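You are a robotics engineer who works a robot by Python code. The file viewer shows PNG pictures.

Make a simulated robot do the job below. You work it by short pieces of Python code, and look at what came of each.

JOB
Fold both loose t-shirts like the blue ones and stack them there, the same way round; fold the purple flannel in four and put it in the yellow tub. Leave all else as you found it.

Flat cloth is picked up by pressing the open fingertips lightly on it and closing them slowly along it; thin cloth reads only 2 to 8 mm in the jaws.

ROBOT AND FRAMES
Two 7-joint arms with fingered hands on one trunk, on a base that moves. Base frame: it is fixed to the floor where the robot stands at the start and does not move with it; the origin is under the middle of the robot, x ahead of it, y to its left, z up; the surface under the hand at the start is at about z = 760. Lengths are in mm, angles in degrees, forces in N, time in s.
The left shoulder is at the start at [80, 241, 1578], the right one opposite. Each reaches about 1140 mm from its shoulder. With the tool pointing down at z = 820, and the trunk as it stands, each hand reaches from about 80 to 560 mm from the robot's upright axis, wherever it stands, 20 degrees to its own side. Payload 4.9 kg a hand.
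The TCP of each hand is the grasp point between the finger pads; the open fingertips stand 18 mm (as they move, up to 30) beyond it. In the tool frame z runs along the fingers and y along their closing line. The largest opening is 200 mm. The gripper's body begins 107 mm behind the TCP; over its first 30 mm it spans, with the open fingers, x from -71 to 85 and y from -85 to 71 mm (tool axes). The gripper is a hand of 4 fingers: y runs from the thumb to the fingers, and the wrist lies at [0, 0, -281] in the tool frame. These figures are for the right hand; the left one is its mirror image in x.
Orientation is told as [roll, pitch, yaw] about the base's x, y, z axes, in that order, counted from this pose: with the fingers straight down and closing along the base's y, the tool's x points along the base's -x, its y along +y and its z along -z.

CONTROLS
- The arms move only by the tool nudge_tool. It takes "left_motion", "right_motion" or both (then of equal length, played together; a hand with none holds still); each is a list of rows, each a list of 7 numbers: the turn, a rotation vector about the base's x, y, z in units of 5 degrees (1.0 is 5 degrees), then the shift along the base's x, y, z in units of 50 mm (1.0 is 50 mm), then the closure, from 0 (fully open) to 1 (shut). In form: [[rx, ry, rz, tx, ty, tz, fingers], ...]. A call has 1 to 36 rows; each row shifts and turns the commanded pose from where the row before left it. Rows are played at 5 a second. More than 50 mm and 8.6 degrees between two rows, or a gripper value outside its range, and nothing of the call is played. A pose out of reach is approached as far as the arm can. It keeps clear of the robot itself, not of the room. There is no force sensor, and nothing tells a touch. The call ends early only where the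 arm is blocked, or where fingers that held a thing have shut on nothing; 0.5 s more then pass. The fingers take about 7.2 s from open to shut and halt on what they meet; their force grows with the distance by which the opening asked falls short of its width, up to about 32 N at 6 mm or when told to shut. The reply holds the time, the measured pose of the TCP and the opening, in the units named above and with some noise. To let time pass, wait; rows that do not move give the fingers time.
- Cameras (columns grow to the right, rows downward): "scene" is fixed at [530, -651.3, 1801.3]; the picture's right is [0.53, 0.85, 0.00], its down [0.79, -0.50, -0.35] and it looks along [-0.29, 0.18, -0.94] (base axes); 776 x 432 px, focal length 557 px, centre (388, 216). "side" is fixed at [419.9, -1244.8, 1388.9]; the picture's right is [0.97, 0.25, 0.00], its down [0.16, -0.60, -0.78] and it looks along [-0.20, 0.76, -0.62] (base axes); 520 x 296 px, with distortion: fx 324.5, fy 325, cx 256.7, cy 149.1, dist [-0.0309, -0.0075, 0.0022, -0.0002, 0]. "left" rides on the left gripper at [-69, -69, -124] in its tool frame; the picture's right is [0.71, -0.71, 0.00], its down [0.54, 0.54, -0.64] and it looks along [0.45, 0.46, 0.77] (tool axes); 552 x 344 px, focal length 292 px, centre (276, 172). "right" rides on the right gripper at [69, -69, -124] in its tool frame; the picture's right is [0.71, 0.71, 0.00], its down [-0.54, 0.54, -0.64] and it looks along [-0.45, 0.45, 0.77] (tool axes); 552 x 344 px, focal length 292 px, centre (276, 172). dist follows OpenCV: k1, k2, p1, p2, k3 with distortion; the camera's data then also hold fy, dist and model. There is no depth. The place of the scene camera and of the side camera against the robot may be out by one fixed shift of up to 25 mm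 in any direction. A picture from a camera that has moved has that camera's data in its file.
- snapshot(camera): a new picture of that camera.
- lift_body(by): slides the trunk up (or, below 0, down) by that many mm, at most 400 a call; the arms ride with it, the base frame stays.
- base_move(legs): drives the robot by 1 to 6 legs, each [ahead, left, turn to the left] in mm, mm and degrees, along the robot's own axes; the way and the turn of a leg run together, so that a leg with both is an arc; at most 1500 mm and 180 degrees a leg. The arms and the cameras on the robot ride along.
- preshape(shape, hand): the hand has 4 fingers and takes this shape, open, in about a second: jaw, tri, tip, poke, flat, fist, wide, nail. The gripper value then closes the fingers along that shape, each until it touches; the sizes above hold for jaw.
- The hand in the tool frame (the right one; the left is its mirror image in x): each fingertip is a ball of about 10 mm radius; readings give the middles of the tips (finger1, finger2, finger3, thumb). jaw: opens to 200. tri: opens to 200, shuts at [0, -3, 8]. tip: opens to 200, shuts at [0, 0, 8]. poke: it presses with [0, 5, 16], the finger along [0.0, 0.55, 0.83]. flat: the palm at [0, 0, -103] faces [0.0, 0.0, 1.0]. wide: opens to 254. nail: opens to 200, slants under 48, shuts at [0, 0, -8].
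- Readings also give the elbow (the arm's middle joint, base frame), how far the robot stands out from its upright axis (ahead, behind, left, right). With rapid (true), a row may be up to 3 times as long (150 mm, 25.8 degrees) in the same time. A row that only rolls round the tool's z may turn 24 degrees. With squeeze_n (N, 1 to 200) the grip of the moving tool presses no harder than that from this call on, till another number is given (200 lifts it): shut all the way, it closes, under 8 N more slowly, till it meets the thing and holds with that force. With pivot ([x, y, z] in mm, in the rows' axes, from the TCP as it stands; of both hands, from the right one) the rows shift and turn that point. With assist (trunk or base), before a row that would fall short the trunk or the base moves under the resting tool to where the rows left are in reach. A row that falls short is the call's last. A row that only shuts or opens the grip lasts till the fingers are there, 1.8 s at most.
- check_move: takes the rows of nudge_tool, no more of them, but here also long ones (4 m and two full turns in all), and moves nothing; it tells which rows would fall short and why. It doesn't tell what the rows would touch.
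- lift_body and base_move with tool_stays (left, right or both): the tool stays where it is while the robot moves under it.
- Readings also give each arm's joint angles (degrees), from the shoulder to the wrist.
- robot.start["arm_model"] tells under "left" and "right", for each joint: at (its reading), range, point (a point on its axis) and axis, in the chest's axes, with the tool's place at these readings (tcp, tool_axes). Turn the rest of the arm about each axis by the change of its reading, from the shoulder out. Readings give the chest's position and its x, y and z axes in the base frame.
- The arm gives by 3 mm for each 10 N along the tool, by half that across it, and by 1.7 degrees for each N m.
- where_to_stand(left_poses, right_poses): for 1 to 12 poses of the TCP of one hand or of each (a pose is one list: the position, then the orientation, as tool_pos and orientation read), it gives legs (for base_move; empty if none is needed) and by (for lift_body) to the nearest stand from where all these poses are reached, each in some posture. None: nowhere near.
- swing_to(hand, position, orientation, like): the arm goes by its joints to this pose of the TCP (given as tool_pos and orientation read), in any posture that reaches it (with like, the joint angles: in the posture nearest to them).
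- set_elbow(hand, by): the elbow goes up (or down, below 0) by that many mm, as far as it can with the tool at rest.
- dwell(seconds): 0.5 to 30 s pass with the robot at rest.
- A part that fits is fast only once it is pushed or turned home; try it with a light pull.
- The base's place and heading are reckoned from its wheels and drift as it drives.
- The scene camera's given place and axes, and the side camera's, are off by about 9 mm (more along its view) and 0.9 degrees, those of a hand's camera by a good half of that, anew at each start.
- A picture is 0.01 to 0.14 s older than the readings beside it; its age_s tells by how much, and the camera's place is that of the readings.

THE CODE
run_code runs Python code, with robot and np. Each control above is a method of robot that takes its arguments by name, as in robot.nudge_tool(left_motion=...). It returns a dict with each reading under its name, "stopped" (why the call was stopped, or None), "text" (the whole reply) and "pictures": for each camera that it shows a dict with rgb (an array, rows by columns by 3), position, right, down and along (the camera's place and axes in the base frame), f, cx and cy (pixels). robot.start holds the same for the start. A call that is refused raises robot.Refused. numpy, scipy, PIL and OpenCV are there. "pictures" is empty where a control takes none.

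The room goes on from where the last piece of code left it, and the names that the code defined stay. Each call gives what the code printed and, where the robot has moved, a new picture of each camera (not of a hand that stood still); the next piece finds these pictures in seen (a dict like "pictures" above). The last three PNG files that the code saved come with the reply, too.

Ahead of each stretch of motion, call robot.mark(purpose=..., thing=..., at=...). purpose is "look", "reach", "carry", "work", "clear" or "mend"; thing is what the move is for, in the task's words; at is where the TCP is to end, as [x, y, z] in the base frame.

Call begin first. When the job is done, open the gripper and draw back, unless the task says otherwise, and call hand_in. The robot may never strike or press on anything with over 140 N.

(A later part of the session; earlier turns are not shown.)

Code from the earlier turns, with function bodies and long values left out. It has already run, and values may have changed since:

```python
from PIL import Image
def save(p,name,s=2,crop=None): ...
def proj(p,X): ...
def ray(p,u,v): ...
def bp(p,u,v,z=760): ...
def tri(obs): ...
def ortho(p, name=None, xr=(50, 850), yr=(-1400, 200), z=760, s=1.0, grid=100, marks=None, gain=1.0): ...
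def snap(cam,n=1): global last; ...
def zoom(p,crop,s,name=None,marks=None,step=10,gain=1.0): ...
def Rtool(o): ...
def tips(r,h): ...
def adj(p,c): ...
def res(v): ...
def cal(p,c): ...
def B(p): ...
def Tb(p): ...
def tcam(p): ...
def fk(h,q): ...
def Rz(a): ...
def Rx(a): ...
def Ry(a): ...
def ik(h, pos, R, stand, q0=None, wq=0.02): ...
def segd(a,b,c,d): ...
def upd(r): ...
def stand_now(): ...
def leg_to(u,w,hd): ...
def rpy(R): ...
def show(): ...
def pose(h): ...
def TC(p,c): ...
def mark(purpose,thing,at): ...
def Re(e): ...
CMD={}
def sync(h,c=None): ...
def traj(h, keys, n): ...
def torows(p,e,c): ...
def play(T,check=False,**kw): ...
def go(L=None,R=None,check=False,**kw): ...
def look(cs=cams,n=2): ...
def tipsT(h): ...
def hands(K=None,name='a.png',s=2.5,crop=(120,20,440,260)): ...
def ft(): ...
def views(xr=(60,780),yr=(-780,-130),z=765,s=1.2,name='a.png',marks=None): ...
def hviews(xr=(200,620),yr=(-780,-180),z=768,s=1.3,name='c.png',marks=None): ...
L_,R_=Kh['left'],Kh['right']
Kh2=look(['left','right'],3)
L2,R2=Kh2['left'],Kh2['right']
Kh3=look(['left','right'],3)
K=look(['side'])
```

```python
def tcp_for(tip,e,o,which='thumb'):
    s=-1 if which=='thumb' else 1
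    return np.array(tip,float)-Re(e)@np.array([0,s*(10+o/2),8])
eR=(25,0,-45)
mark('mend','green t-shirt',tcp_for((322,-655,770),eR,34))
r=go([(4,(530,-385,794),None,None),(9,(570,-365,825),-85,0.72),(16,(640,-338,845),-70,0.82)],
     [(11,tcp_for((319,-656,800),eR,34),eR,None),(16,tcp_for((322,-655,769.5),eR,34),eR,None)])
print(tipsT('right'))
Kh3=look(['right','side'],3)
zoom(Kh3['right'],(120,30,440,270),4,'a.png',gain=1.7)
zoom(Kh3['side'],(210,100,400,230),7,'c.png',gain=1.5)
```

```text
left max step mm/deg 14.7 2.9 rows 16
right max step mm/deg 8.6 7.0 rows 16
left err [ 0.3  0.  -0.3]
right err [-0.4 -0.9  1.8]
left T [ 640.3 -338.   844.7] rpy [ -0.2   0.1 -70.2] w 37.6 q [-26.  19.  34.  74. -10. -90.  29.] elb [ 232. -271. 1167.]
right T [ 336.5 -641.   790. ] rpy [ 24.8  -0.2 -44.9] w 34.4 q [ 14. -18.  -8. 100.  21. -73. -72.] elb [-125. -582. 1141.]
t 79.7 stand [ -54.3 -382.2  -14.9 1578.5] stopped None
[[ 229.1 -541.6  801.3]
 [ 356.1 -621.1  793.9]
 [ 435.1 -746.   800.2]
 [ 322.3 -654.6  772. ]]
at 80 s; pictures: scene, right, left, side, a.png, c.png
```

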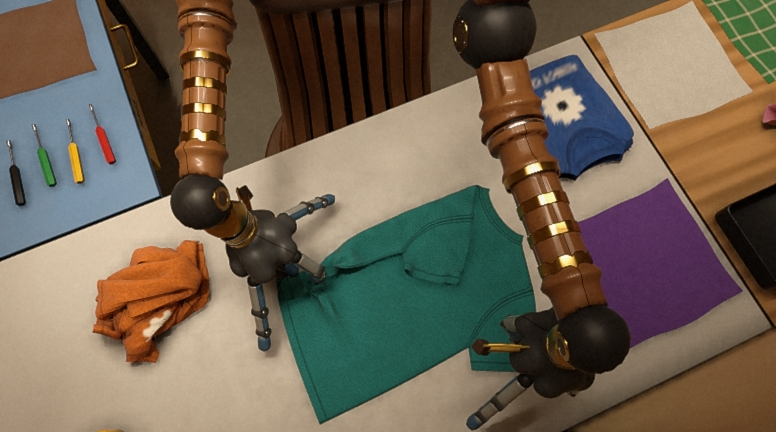

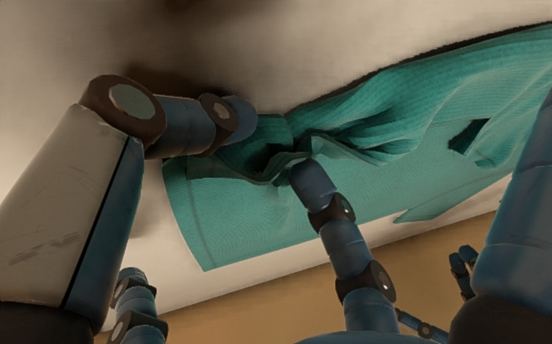

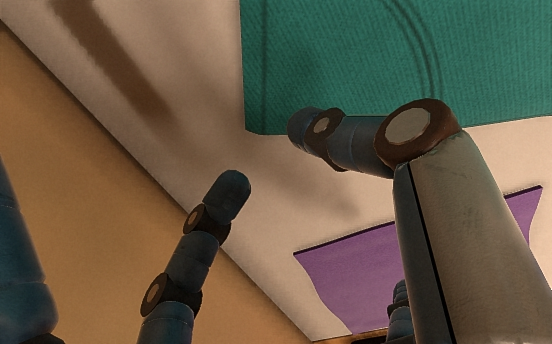

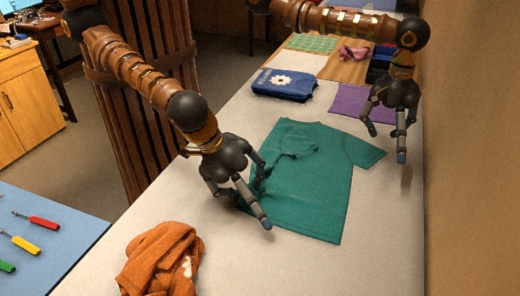

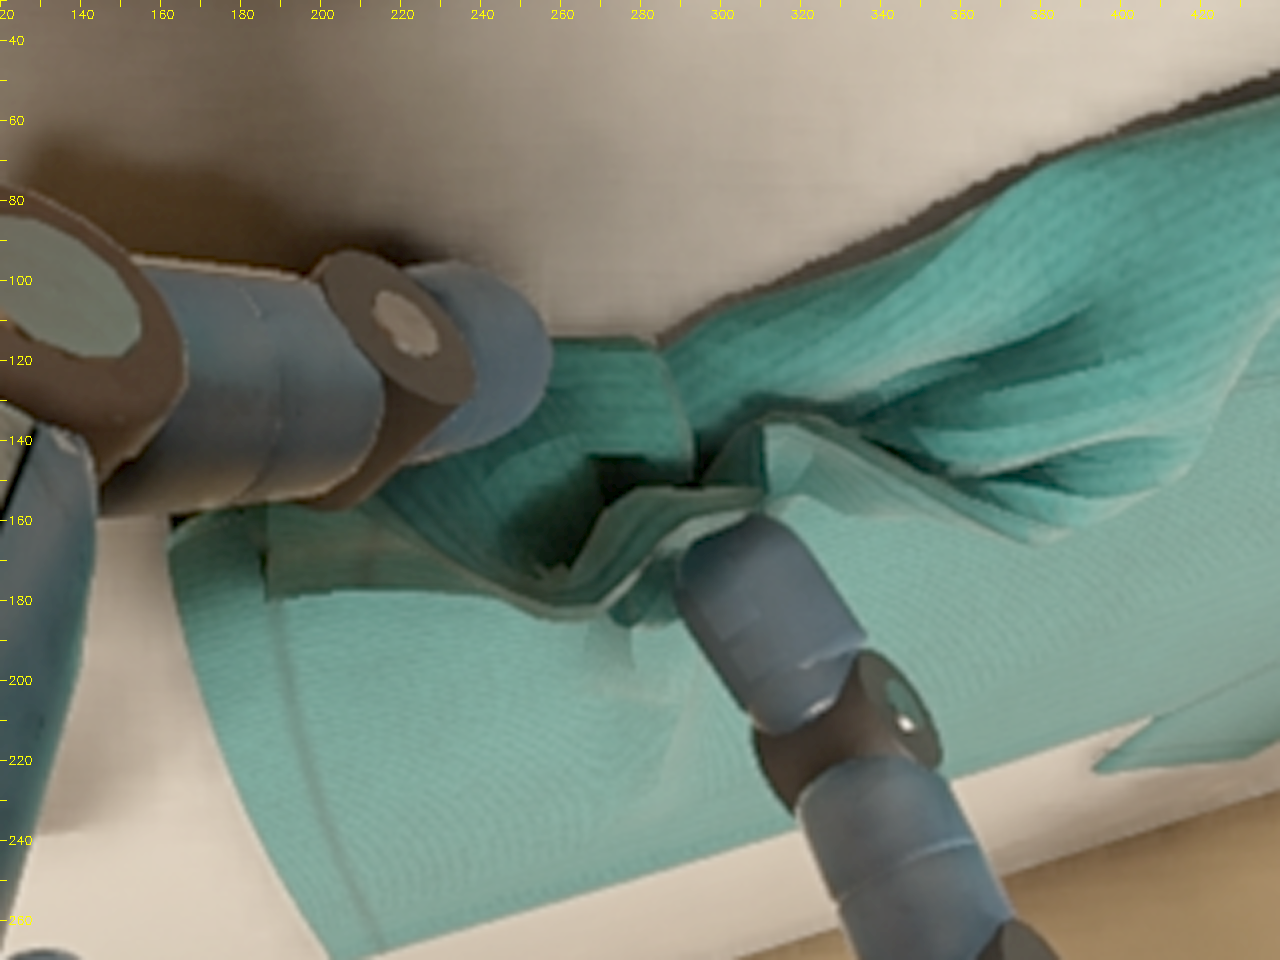

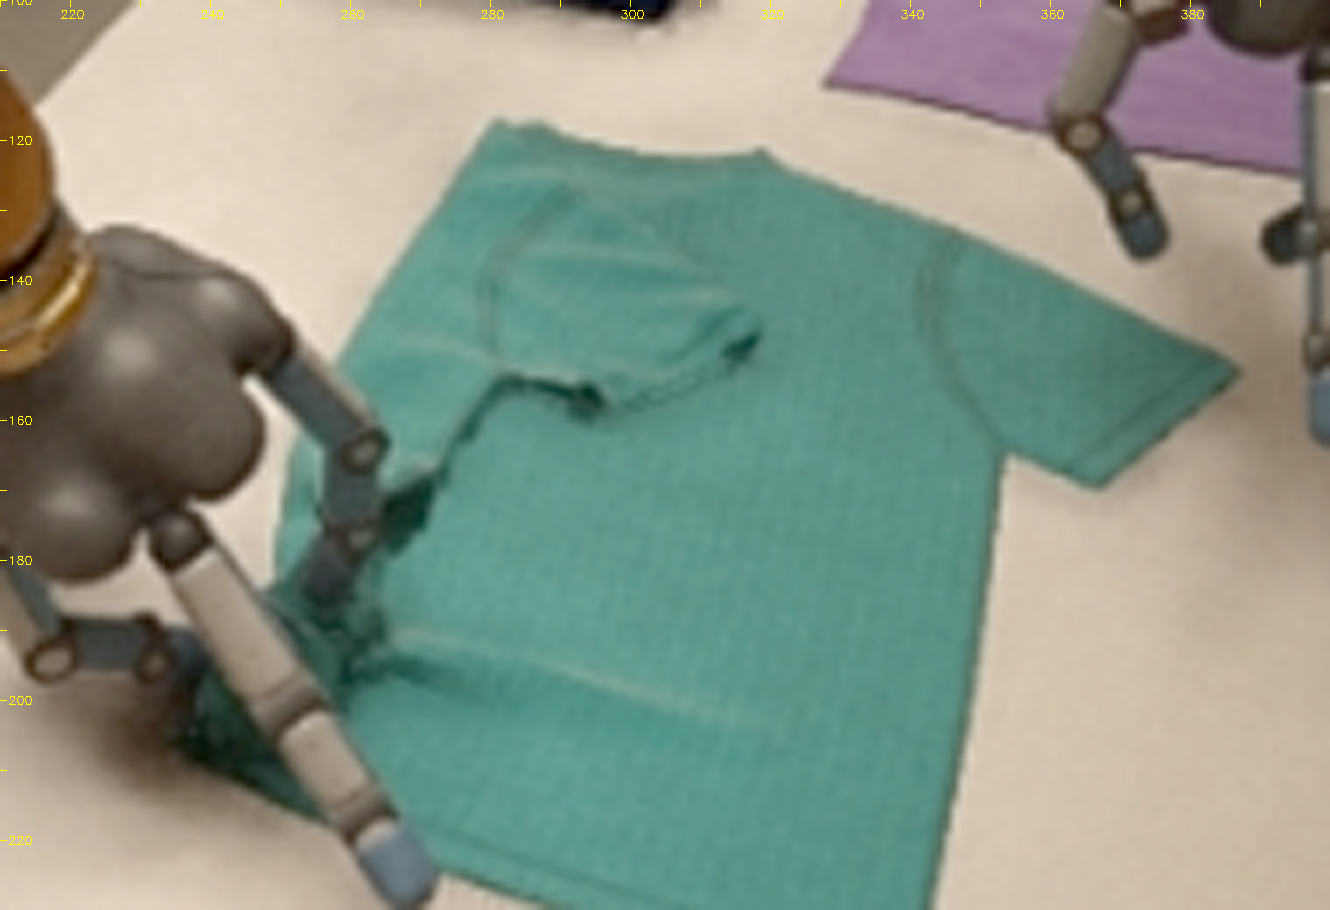

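```python
mark('mend','green t-shirt',tcp_for((240,-702,769),eR,34))
r=go(None,[(14,tcp_for((240,-702,768.5),eR,34),eR,None)])
print(tipsT('right'))
Kh3=look(['right'],3)
zoom(Kh3['right'],(120,30,552,300),3,'b.png',gain=1.7)
K=views(xr=(150,700))
```

```text
right max step mm/deg 10.1 0.0 rows 14
right err [ 0.3 -0.3  3. ]
left T [ 640.4 -338.2  844.8] rpy [ -0.2   0.  -70.3] w 35.6 q [-26.  19.  34.  74. -10. -90.  29.] elb [ 233. -271. 1167.]
right T [ 255.2 -687.4  790.2] rpy [ 24.8  -0.2 -44.8] w 34.0 q [ 12. -25.   3. 105.  26. -75. -81.] elb [-174. -570. 1155.]
t 82.8 stand [ -54.3 -382.2  -14.9 1578.5] stopped None
[[ 147.6 -588.2  801.5]
 [ 274.8 -667.5  794.1]
 [ 354.  -792.2  800.4]
 [ 240.6 -702.3  771.2]]
at 83 s; pictures: scene, right, side, b.png, a.png
```

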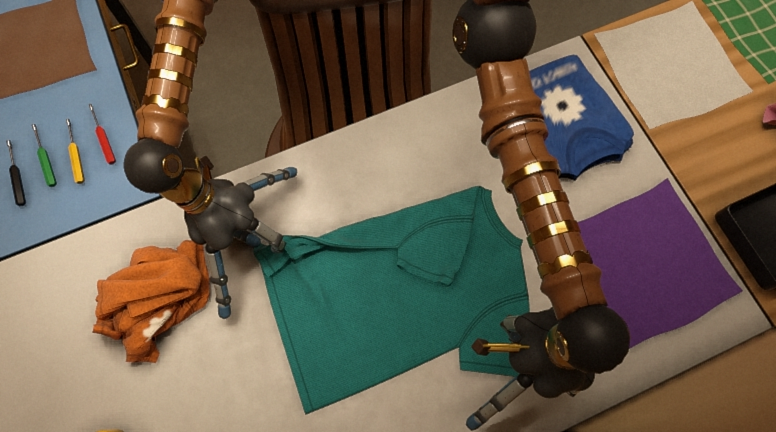

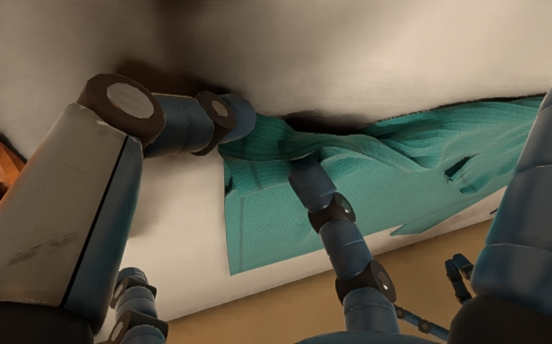

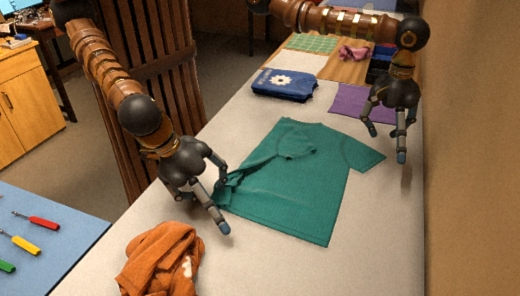

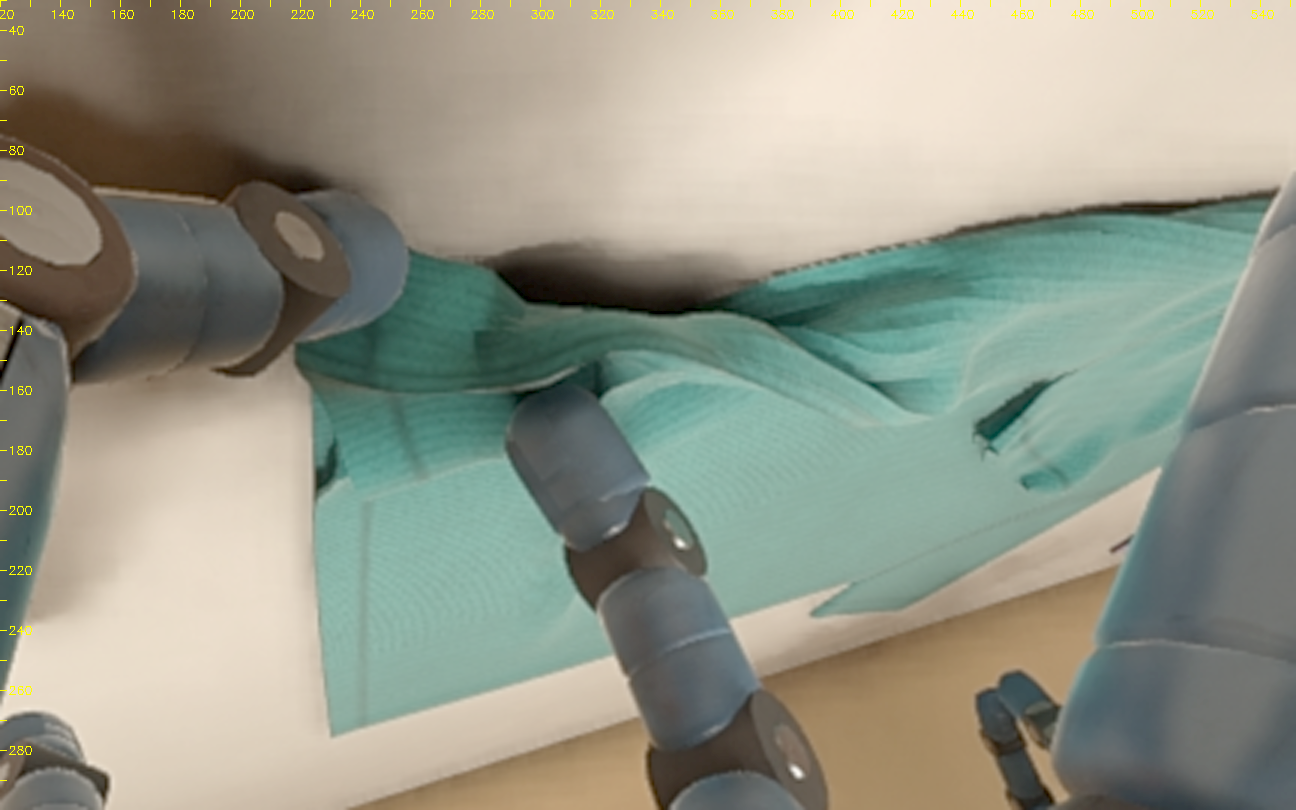

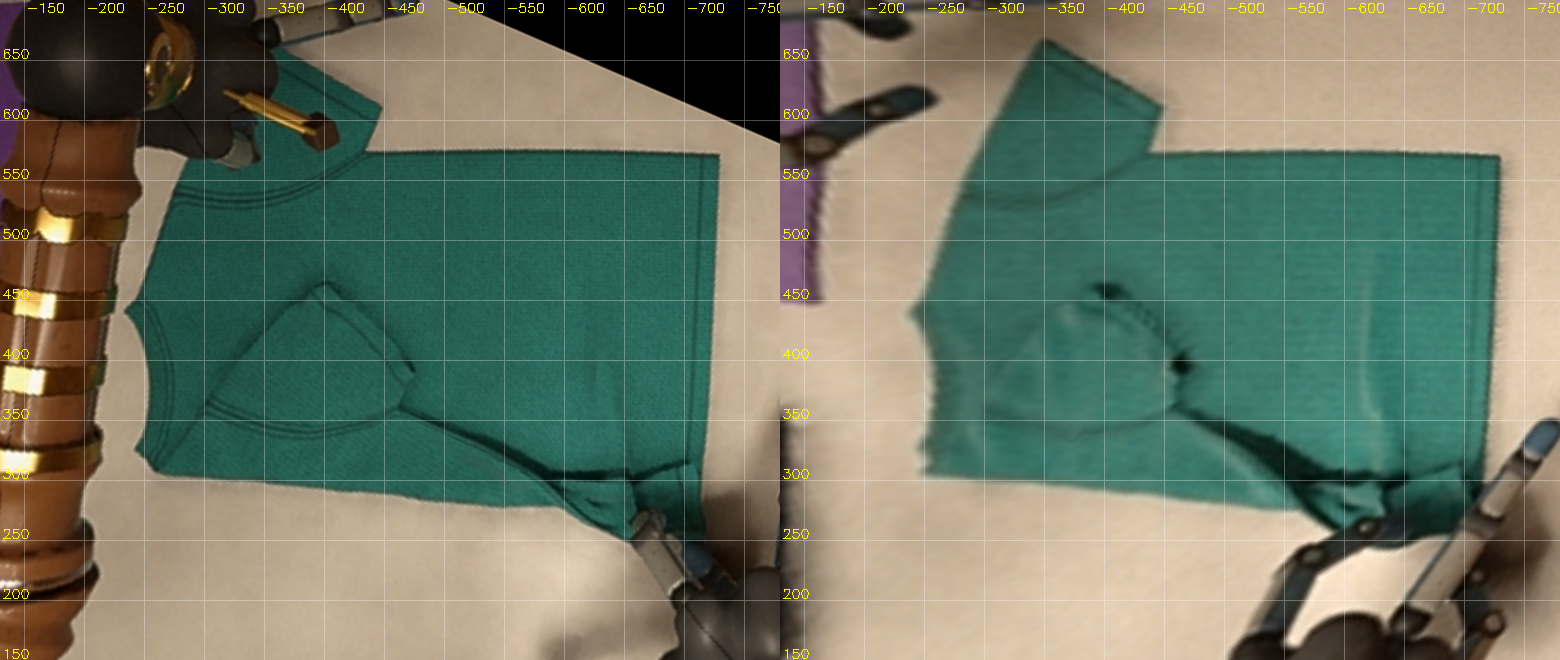

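```python
eR=(10,0,-45)
p0=tcp_for((240,-702,768.5),eR,34)
mark('mend','green t-shirt',p0)
r=go(None,[(4,p0,eR,None),(7,p0+[-3,-3,-4],eR,0.93),(10,p0+[-5,-5,-6],eR,1.0),(13,None,None,1.0)],squeeze_n=9)
print(tipsT('right'));ft()
Kh3=look(['right'],3)
zoom(Kh3['right'],(120,30,552,300),3,'b.png',gain=1.7)
```

```text
right max step mm/deg 2.5 5.2 rows 13
right err [-0.8 -0.8  1.9]
left T [ 640.5 -338.2  844.8] rpy [ -0.2   0.  -70.3] w 35.6 q [-26.  19.  34.  74. -10. -90.  29.] elb [ 232. -271. 1167.]
right T [ 252. -690.  777.] rpy [  9.8   0.  -44.9] w 22.8 q [ 10. -22.  -3. 105.   8. -79. -68.] elb [-159. -579. 1149.]
t 86.1 stand [ -54.3 -382.2  -14.9 1578.5] stopped None
[[ 170.5 -607.7  771.3]
 [ 259.8 -682.7  775.8]
 [ 341.5 -777.7  774.4]
 [ 243.7 -697.8  771.9]]
tips L [-145.7    0.4  -13.9   -0.4   26.9    8.4  145.4    0.6  -13.2    0.5  -27.4    8.3] 
tips R [ 115.8   -0.2    5.7   -0.4   10.3    3.  -125.3    0.6    2.7    0.3  -12.1    3.1]
at 86 s; pictures: scene, right, side, b.png
```

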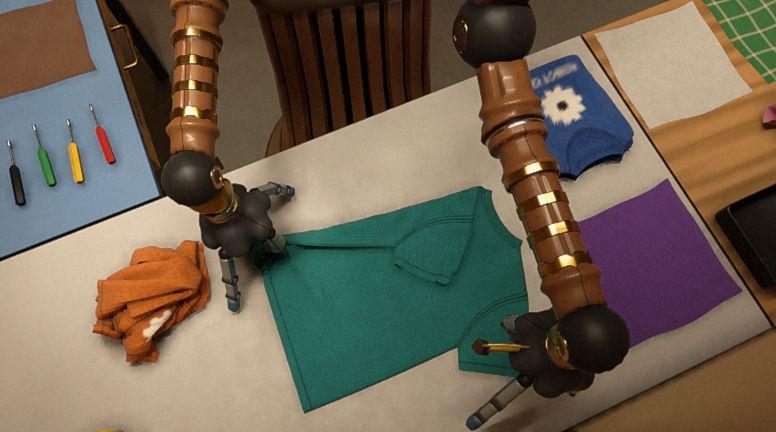

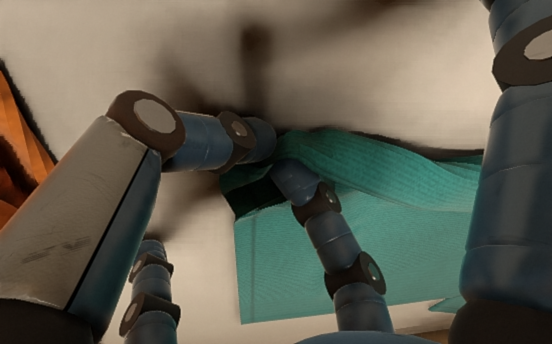

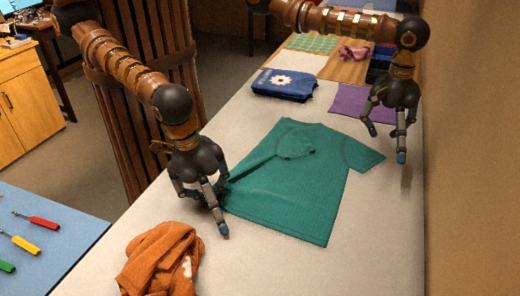

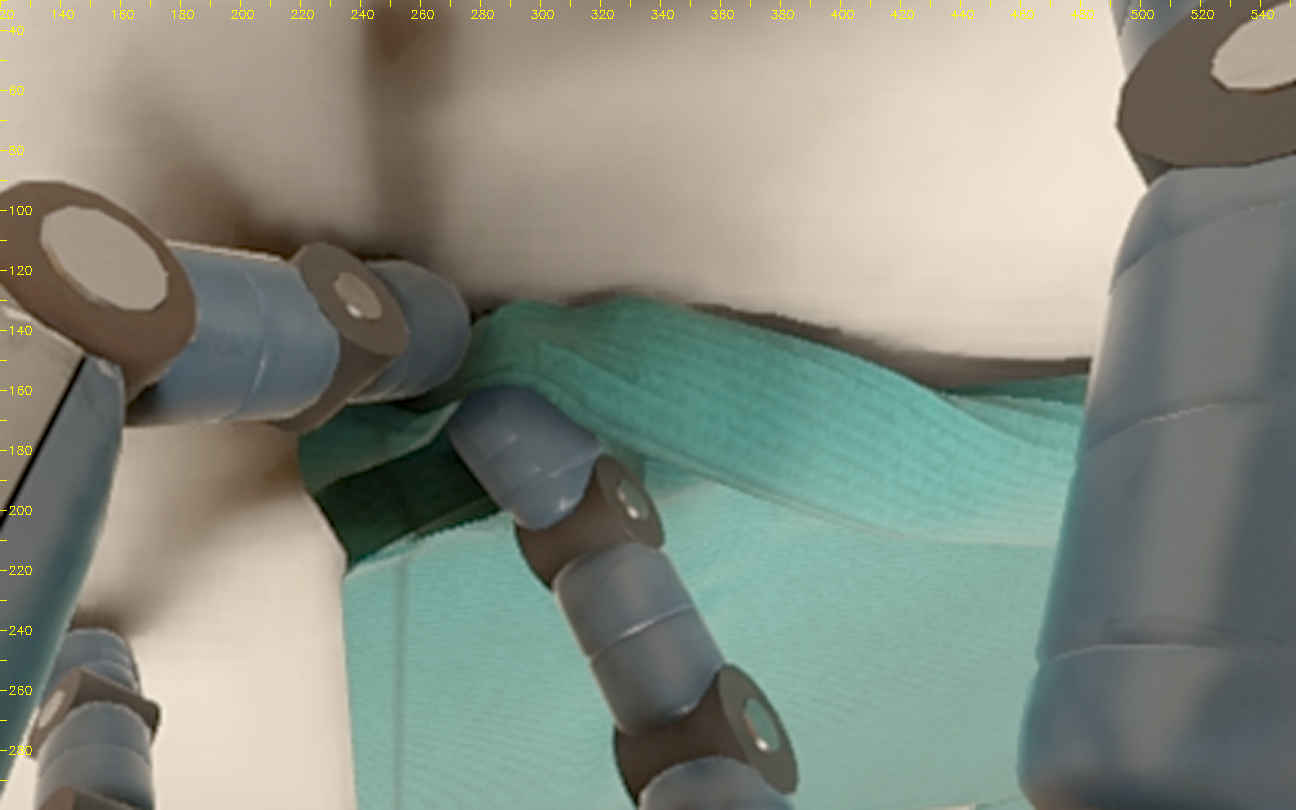

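```python
mark('mend','green t-shirt',(352,-712,796))
r=go(None,[(4,(250,-696,803),(10,0,-48),None),(12,(293,-706,826),(-8,0,-88),None),(18,(333,-711,812),(-25,0,-120),None),(22,(352,-712,797),(-32,0,-133),None)])
ft()
Kh3=look(['right'],3)
zoom(Kh3['right'],(120,0,552,270),3,'b.png',gain=1.7)
K=views(xr=(150,700))
zoom(K['side'],(190,110,380,250),7,'c.png',gain=1.5)
```

```text
right max step mm/deg 9.7 6.9 rows 22
right err [-0.4  0.4  0.8]
left T [ 640.5 -338.4  845. ] rpy [ -0.2   0.1 -69.8] w 35.6 q [-27.  19.  34.  74. -10. -90.  29.] elb [ 231. -270. 1167.]
right T [ 351.6 -711.6  797.8] rpy [ -32.     0.1 -132.7] w 13.6 q [  15.   12.  -13.   69.   16. -109.   26.] elb [  78. -694. 1149.]
t 91.8 stand [ -54.3 -382.2  -14.9 1578.5] stopped None
tips L [-145.7    0.4  -13.9   -0.4   26.9    8.4  145.4    0.6  -13.2    0.5  -27.4    8.3] 
tips R [ 115.8   -0.2    5.7    0.7    7.3    4.5 -125.5   -0.1    3.8    0.4  -11.8    6. ]
at 93 s; pictures: scene, right, side, b.png, a.png, c.png
```

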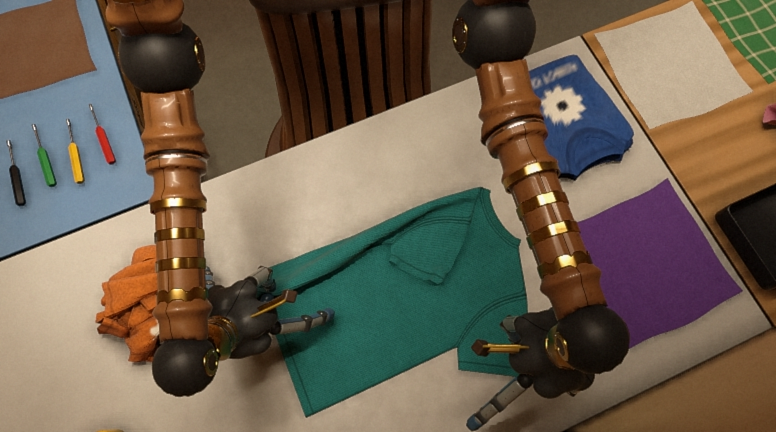

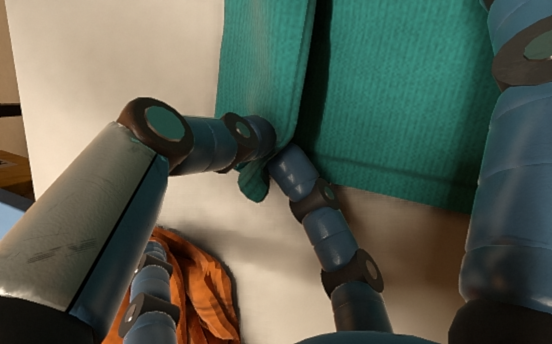

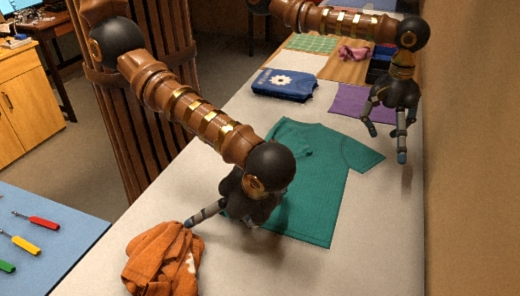

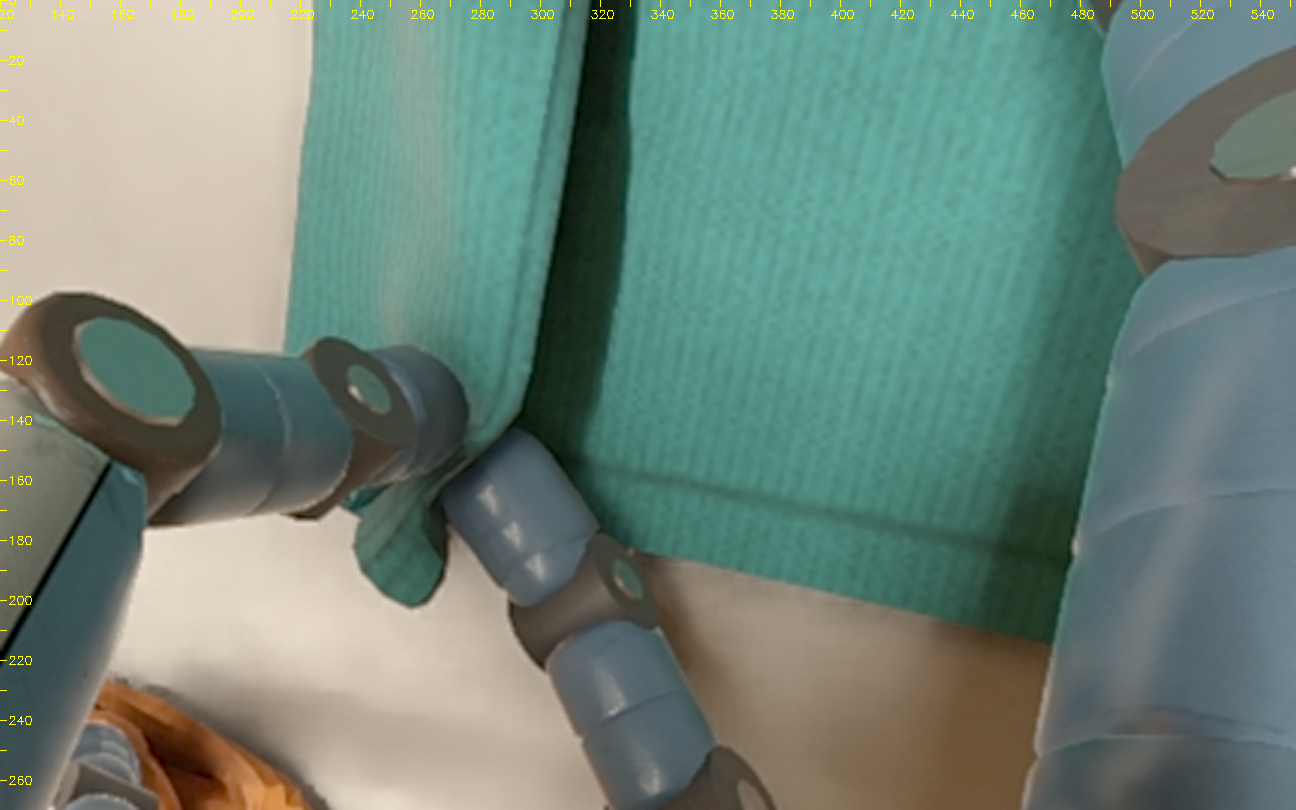

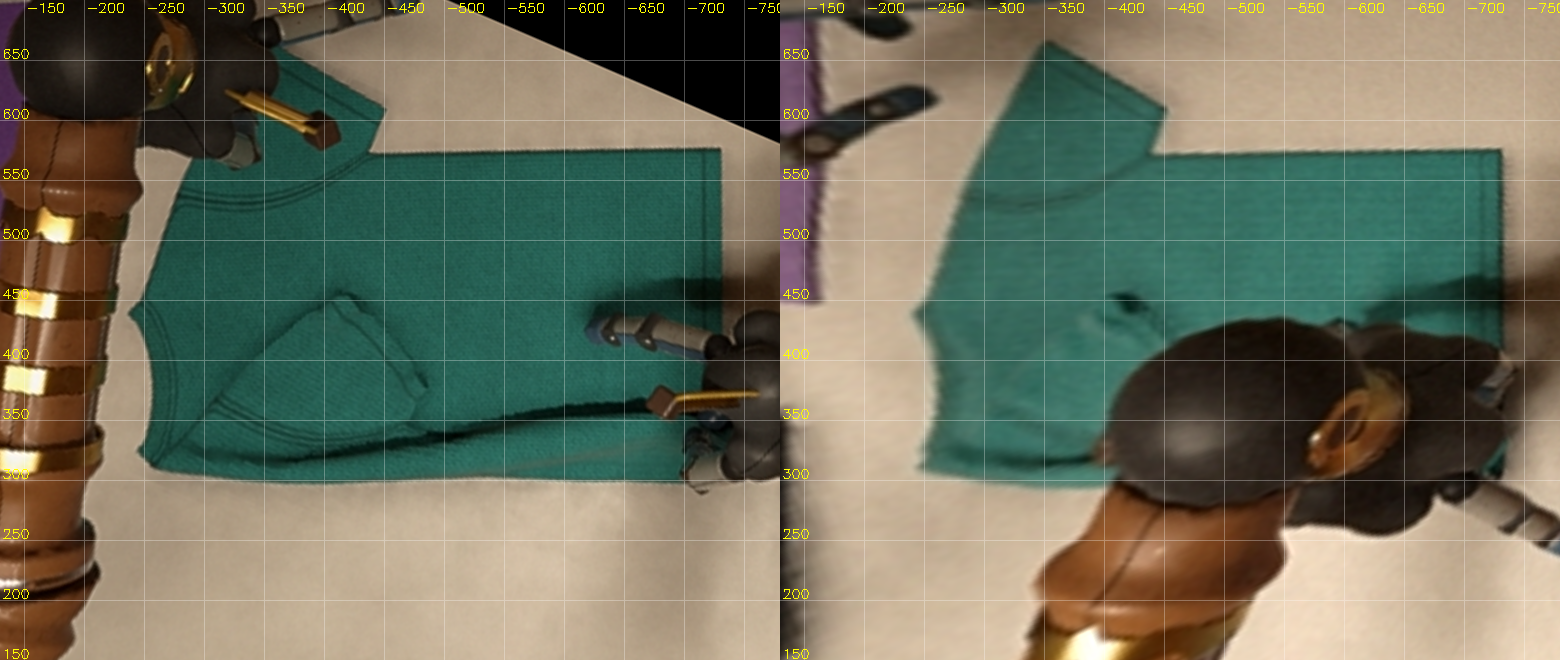

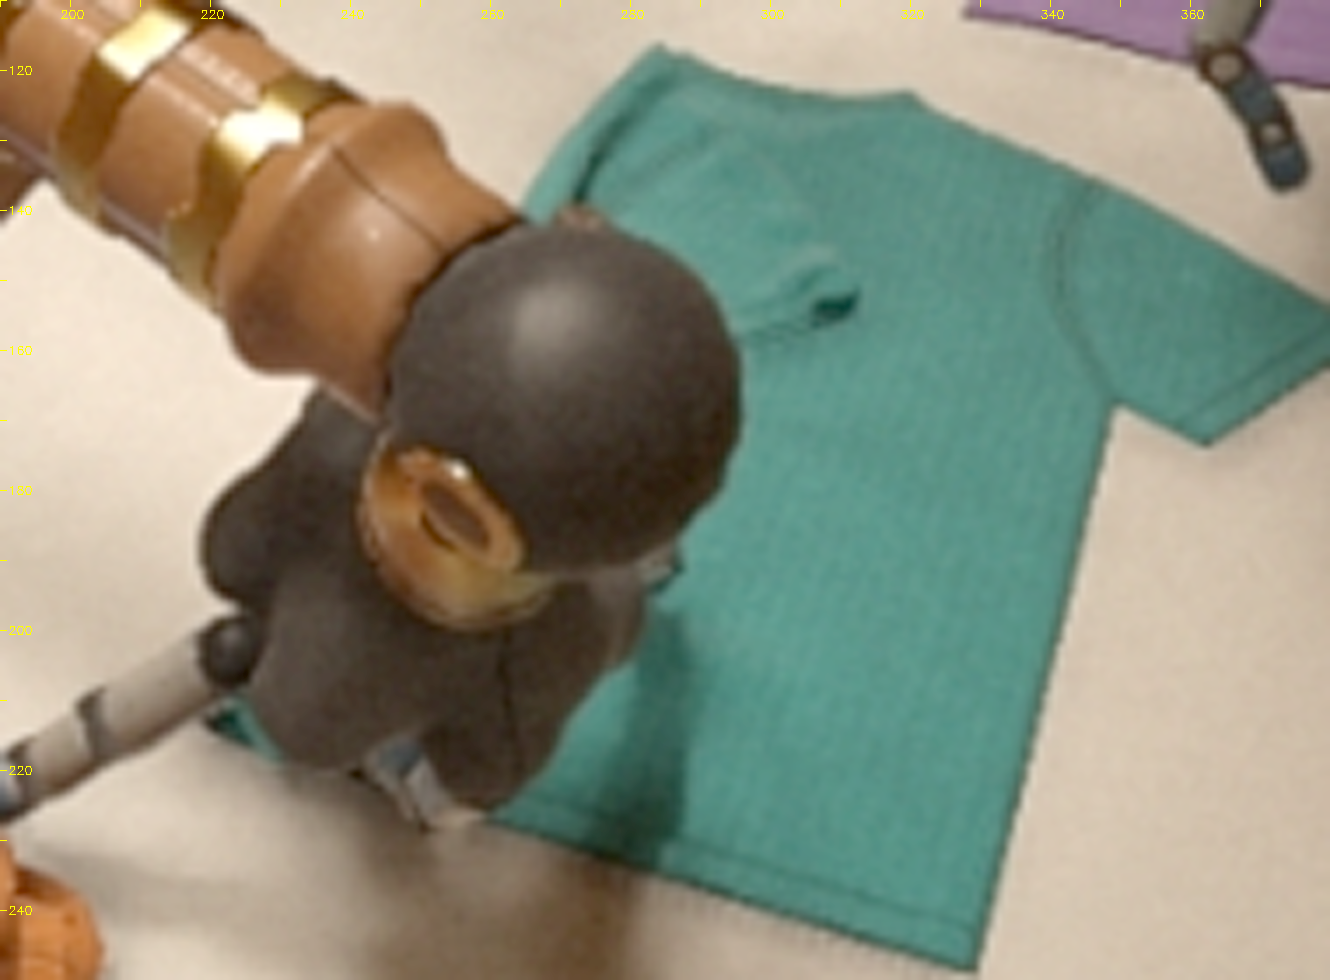

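```python
mark('clear','green t-shirt',(400,-708,800))
r=go(None,[(3,(358,-707,793),None,None),(7,None,None,0.87)])
mark('reach','green t-shirt',(550,-705,812))
r=go([(8,None,None,0.8),(18,(631,-361,812),-75,0.8)],
     [(5,(398,-710,797),(-28,0,-133),0.8),(11,(480,-708,825),(-12,0,-135),None),(18,(550,-705,812),(0,0,-135),None)])
K=views(xr=(150,700))
Kh=look(['left','right'])
a=ortho(Kh['left'],None,xr=(540,720),yr=(-460,-280),z=764,s=3.5,grid=20,marks=list(tipsT('left')),gain=1.4)
b=ortho(Kh['right'],None,xr=(460,640),yr=(-790,-610),z=764,s=3.5,grid=20,marks=list(tipsT('right')))
Image.fromarray(np.hstack([a,b])).save('b.png')
zoom(K['side'],(190,110,380,250),7,'c.png',gain=1.5)
```

```text
right max step mm/deg 4.2 0.0 rows 7
right err [-0.7  0.3  1.2]
left T [ 640.5 -338.3  845. ] rpy [ -0.2   0.1 -69.8] w 35.6 q [-27.  19.  34.  74. -10. -90.  29.] elb [ 231. -270. 1167.]
right T [ 357.3 -706.7  794.2] rpy [ -32.     0.1 -132.7] w 25.6 q [  14.   12.  -13.   67.   17. -108.   27.] elb [  83. -694. 1151.]
t 94.8 stand [ -54.3 -382.2  -14.9 1578.5] stopped None
left max step mm/deg 6.1 0.7 rows 18
right max step mm/deg 16.4 3.2 rows 18
left err [ 0.7 -0.4 -0.3]
right err [-0.2  0.3  1.4]
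left T [ 631.7 -361.4  811.7] rpy [ -0.    0.1 -74.6] w 40.8 q [-27.  19.  33.  69. -10. -86.  27.] elb [ 231. -275. 1167.]
right T [ 549.8 -704.7  813.4] rpy [   0.    0. -135.] w 39.2 q [  6.  20. -21.  67.   7. -85.  43.] elb [ 139. -689. 1170.]
t 99.3 stand [ -54.3 -382.2  -14.9 1578.5] stopped None
at 99 s; pictures: scene, right, left, side, a.png, b.png, c.png
```

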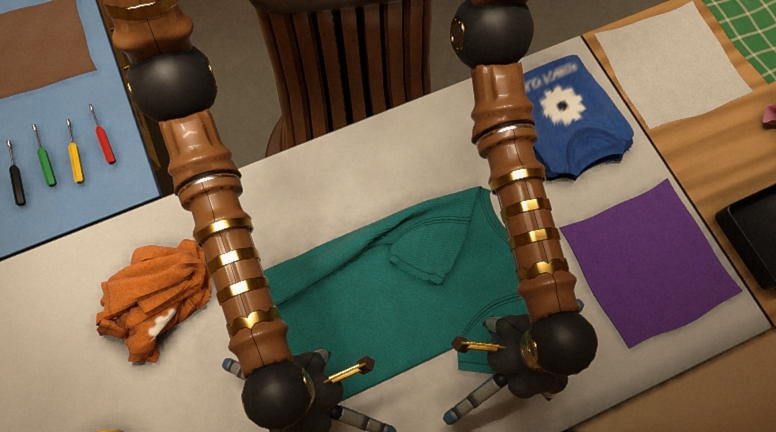

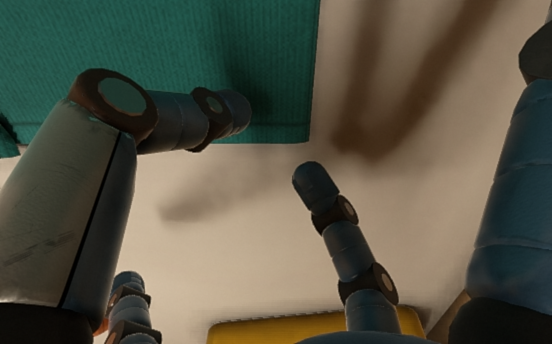

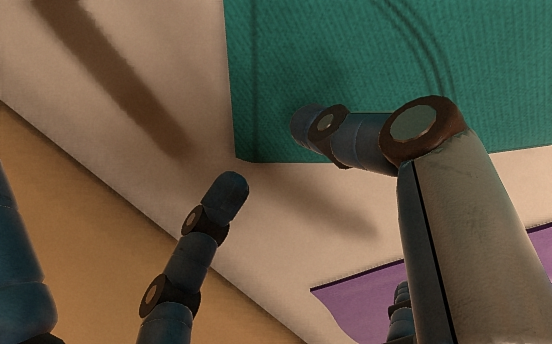

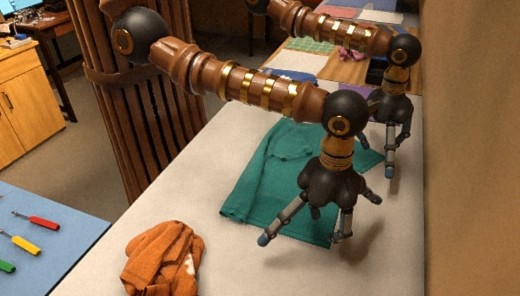

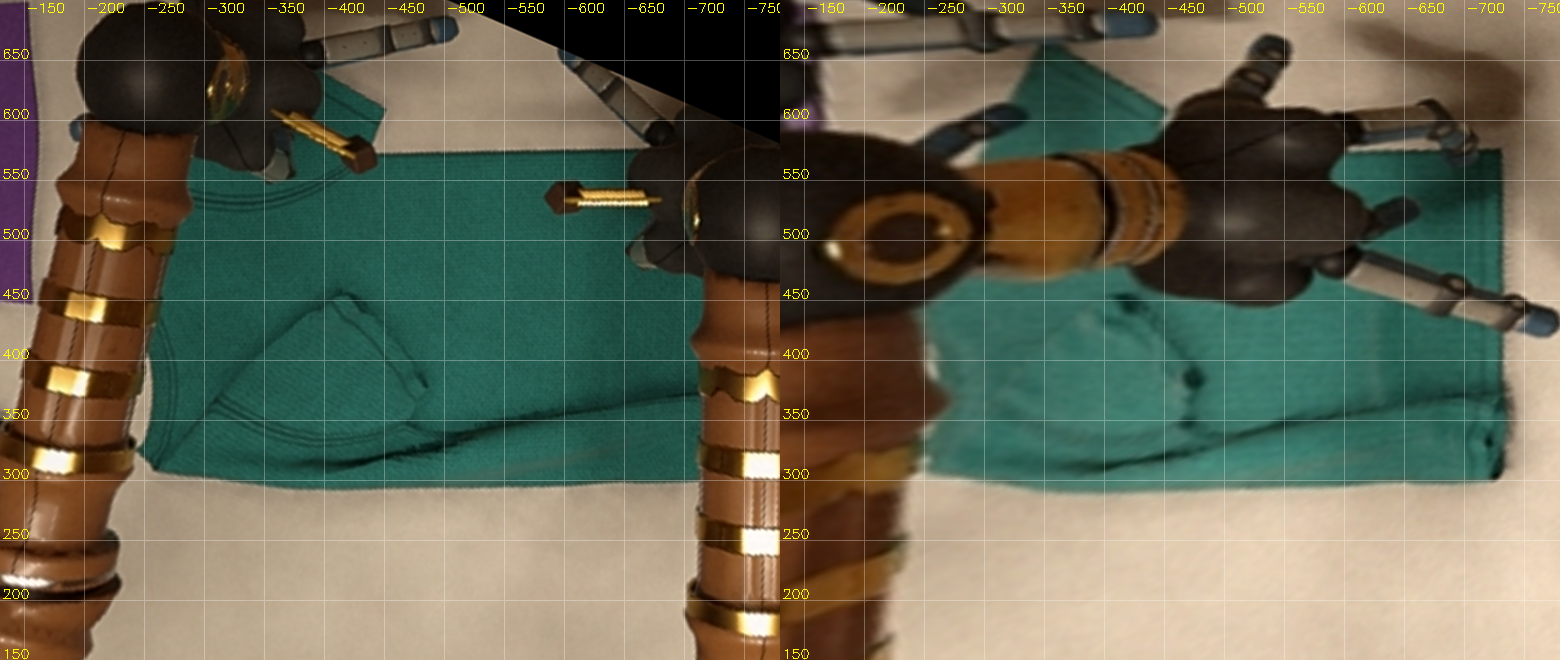

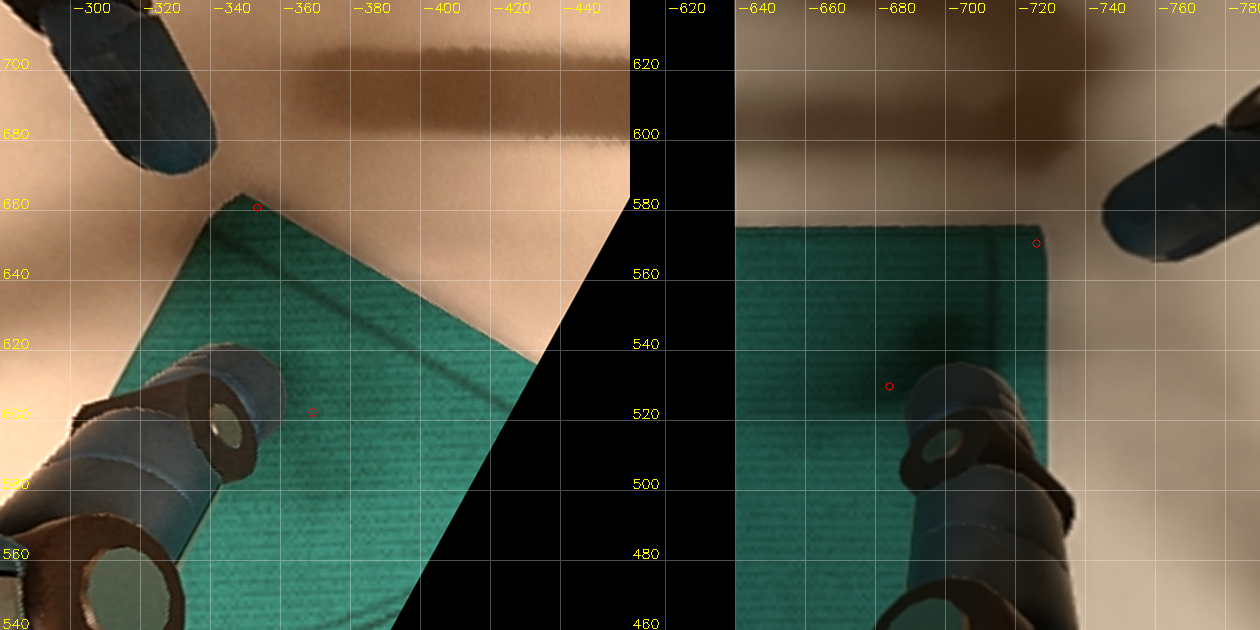

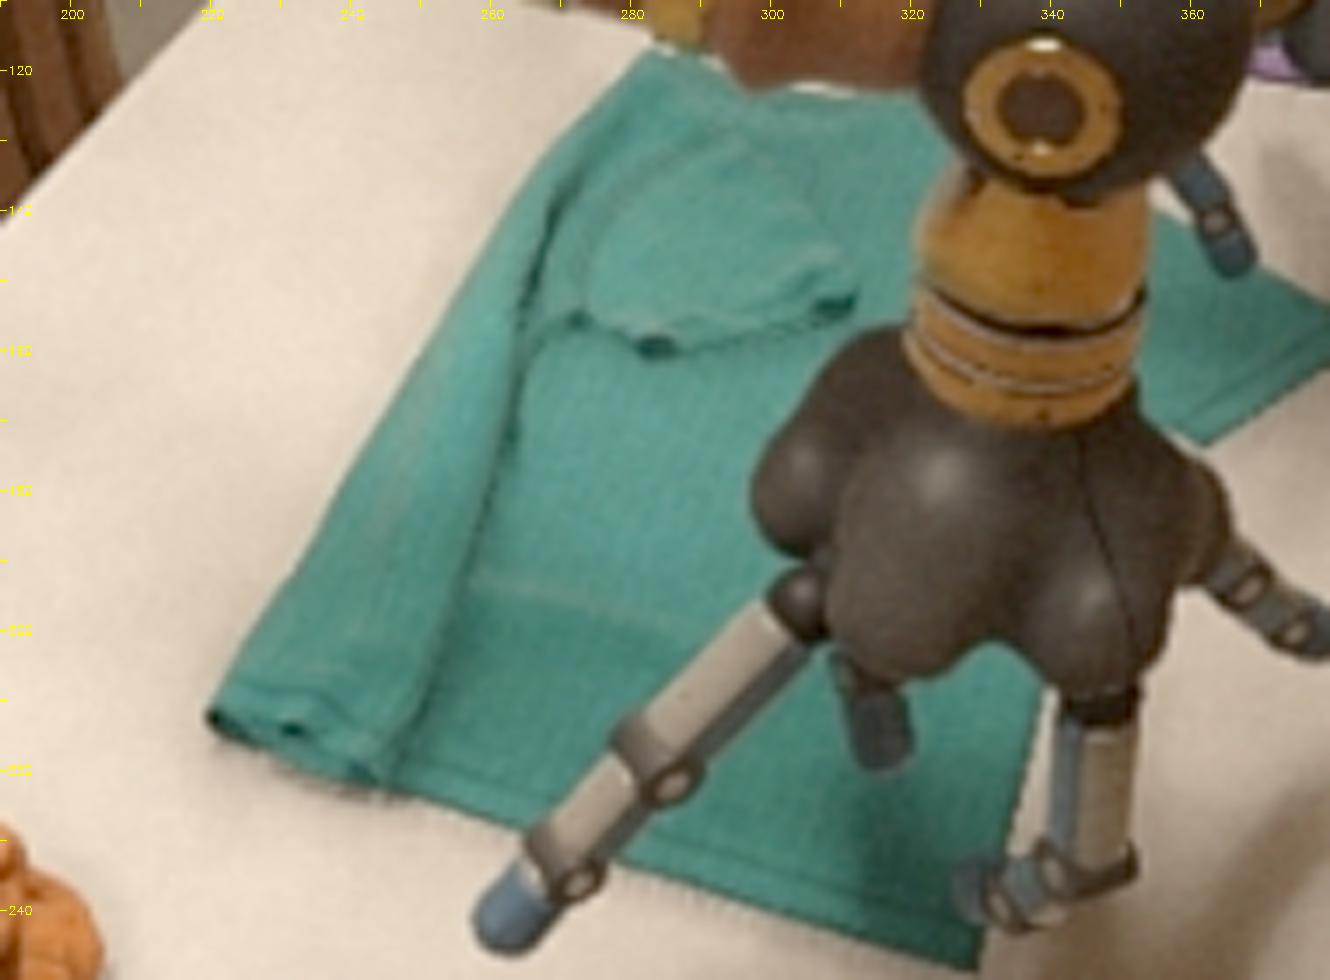

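```python
def ydir(h): 
    v=Re(CMD[h]['e'])[:,1].copy(); v[2]=0; return v/np.linalg.norm(v)
def pinch_keys(h,p,shift,z0=776,z1=772,n0=5):
    p=np.array([p[0],p[1],z0],float); d=ydir(h)*shift; dz=np.array([0,0,z1-z0]); c=CMD[h]['c']
    return [(n0,p,None,c),(n0+3,p+0.35*d+0.7*dz,None,c+(1-c)*0.5),(n0+7,p+0.8*d+dz,None,1.0),(n0+10,p+d+dz,None,1.0),(n0+14,None,None,1.0)]
mark('reach','green t-shirt',(629,-357,774))
r=go(pinch_keys('left',(629,-357),-12),pinch_keys('right',(549,-703),-12,z0=775,z1=771),squeeze_n=9)
ft()
Kb=hands(name='b.png')
```

```text
left max step mm/deg 10.4 0.0 rows 19
right max step mm/deg 10.6 0.0 rows 19
left err [ 1.3 -1.1  3. ]
right err [0.6 0.1 4. ]
left T [ 618.7 -361.2  775. ] rpy [ -0.1   0.  -75.1] w 20.8 q [-27.  18.  32.  65. -10. -80.  28.] elb [ 228. -271. 1166.]
right T [ 541.1 -694.4  775. ] rpy [   0.     0.1 -135. ] w 23.6 q [  5.  20. -21.  61.   7. -80.  44.] elb [ 140. -684. 1170.]
t 103.6 stand [ -54.4 -382.1  -14.9 1578.6] stopped None
tips L [-115.6   -0.1    6.    -0.2   10.6    2.1  114.9    0.5    6.3   -0.1  -10.3    2.8] 
tips R [ 123.2    0.3    3.1    0.1   10.3    2.1 -115.5   -0.6    6.2   -0.3  -10.7    2.1]
at 104 s; pictures: scene, right, left, side, b.png
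```

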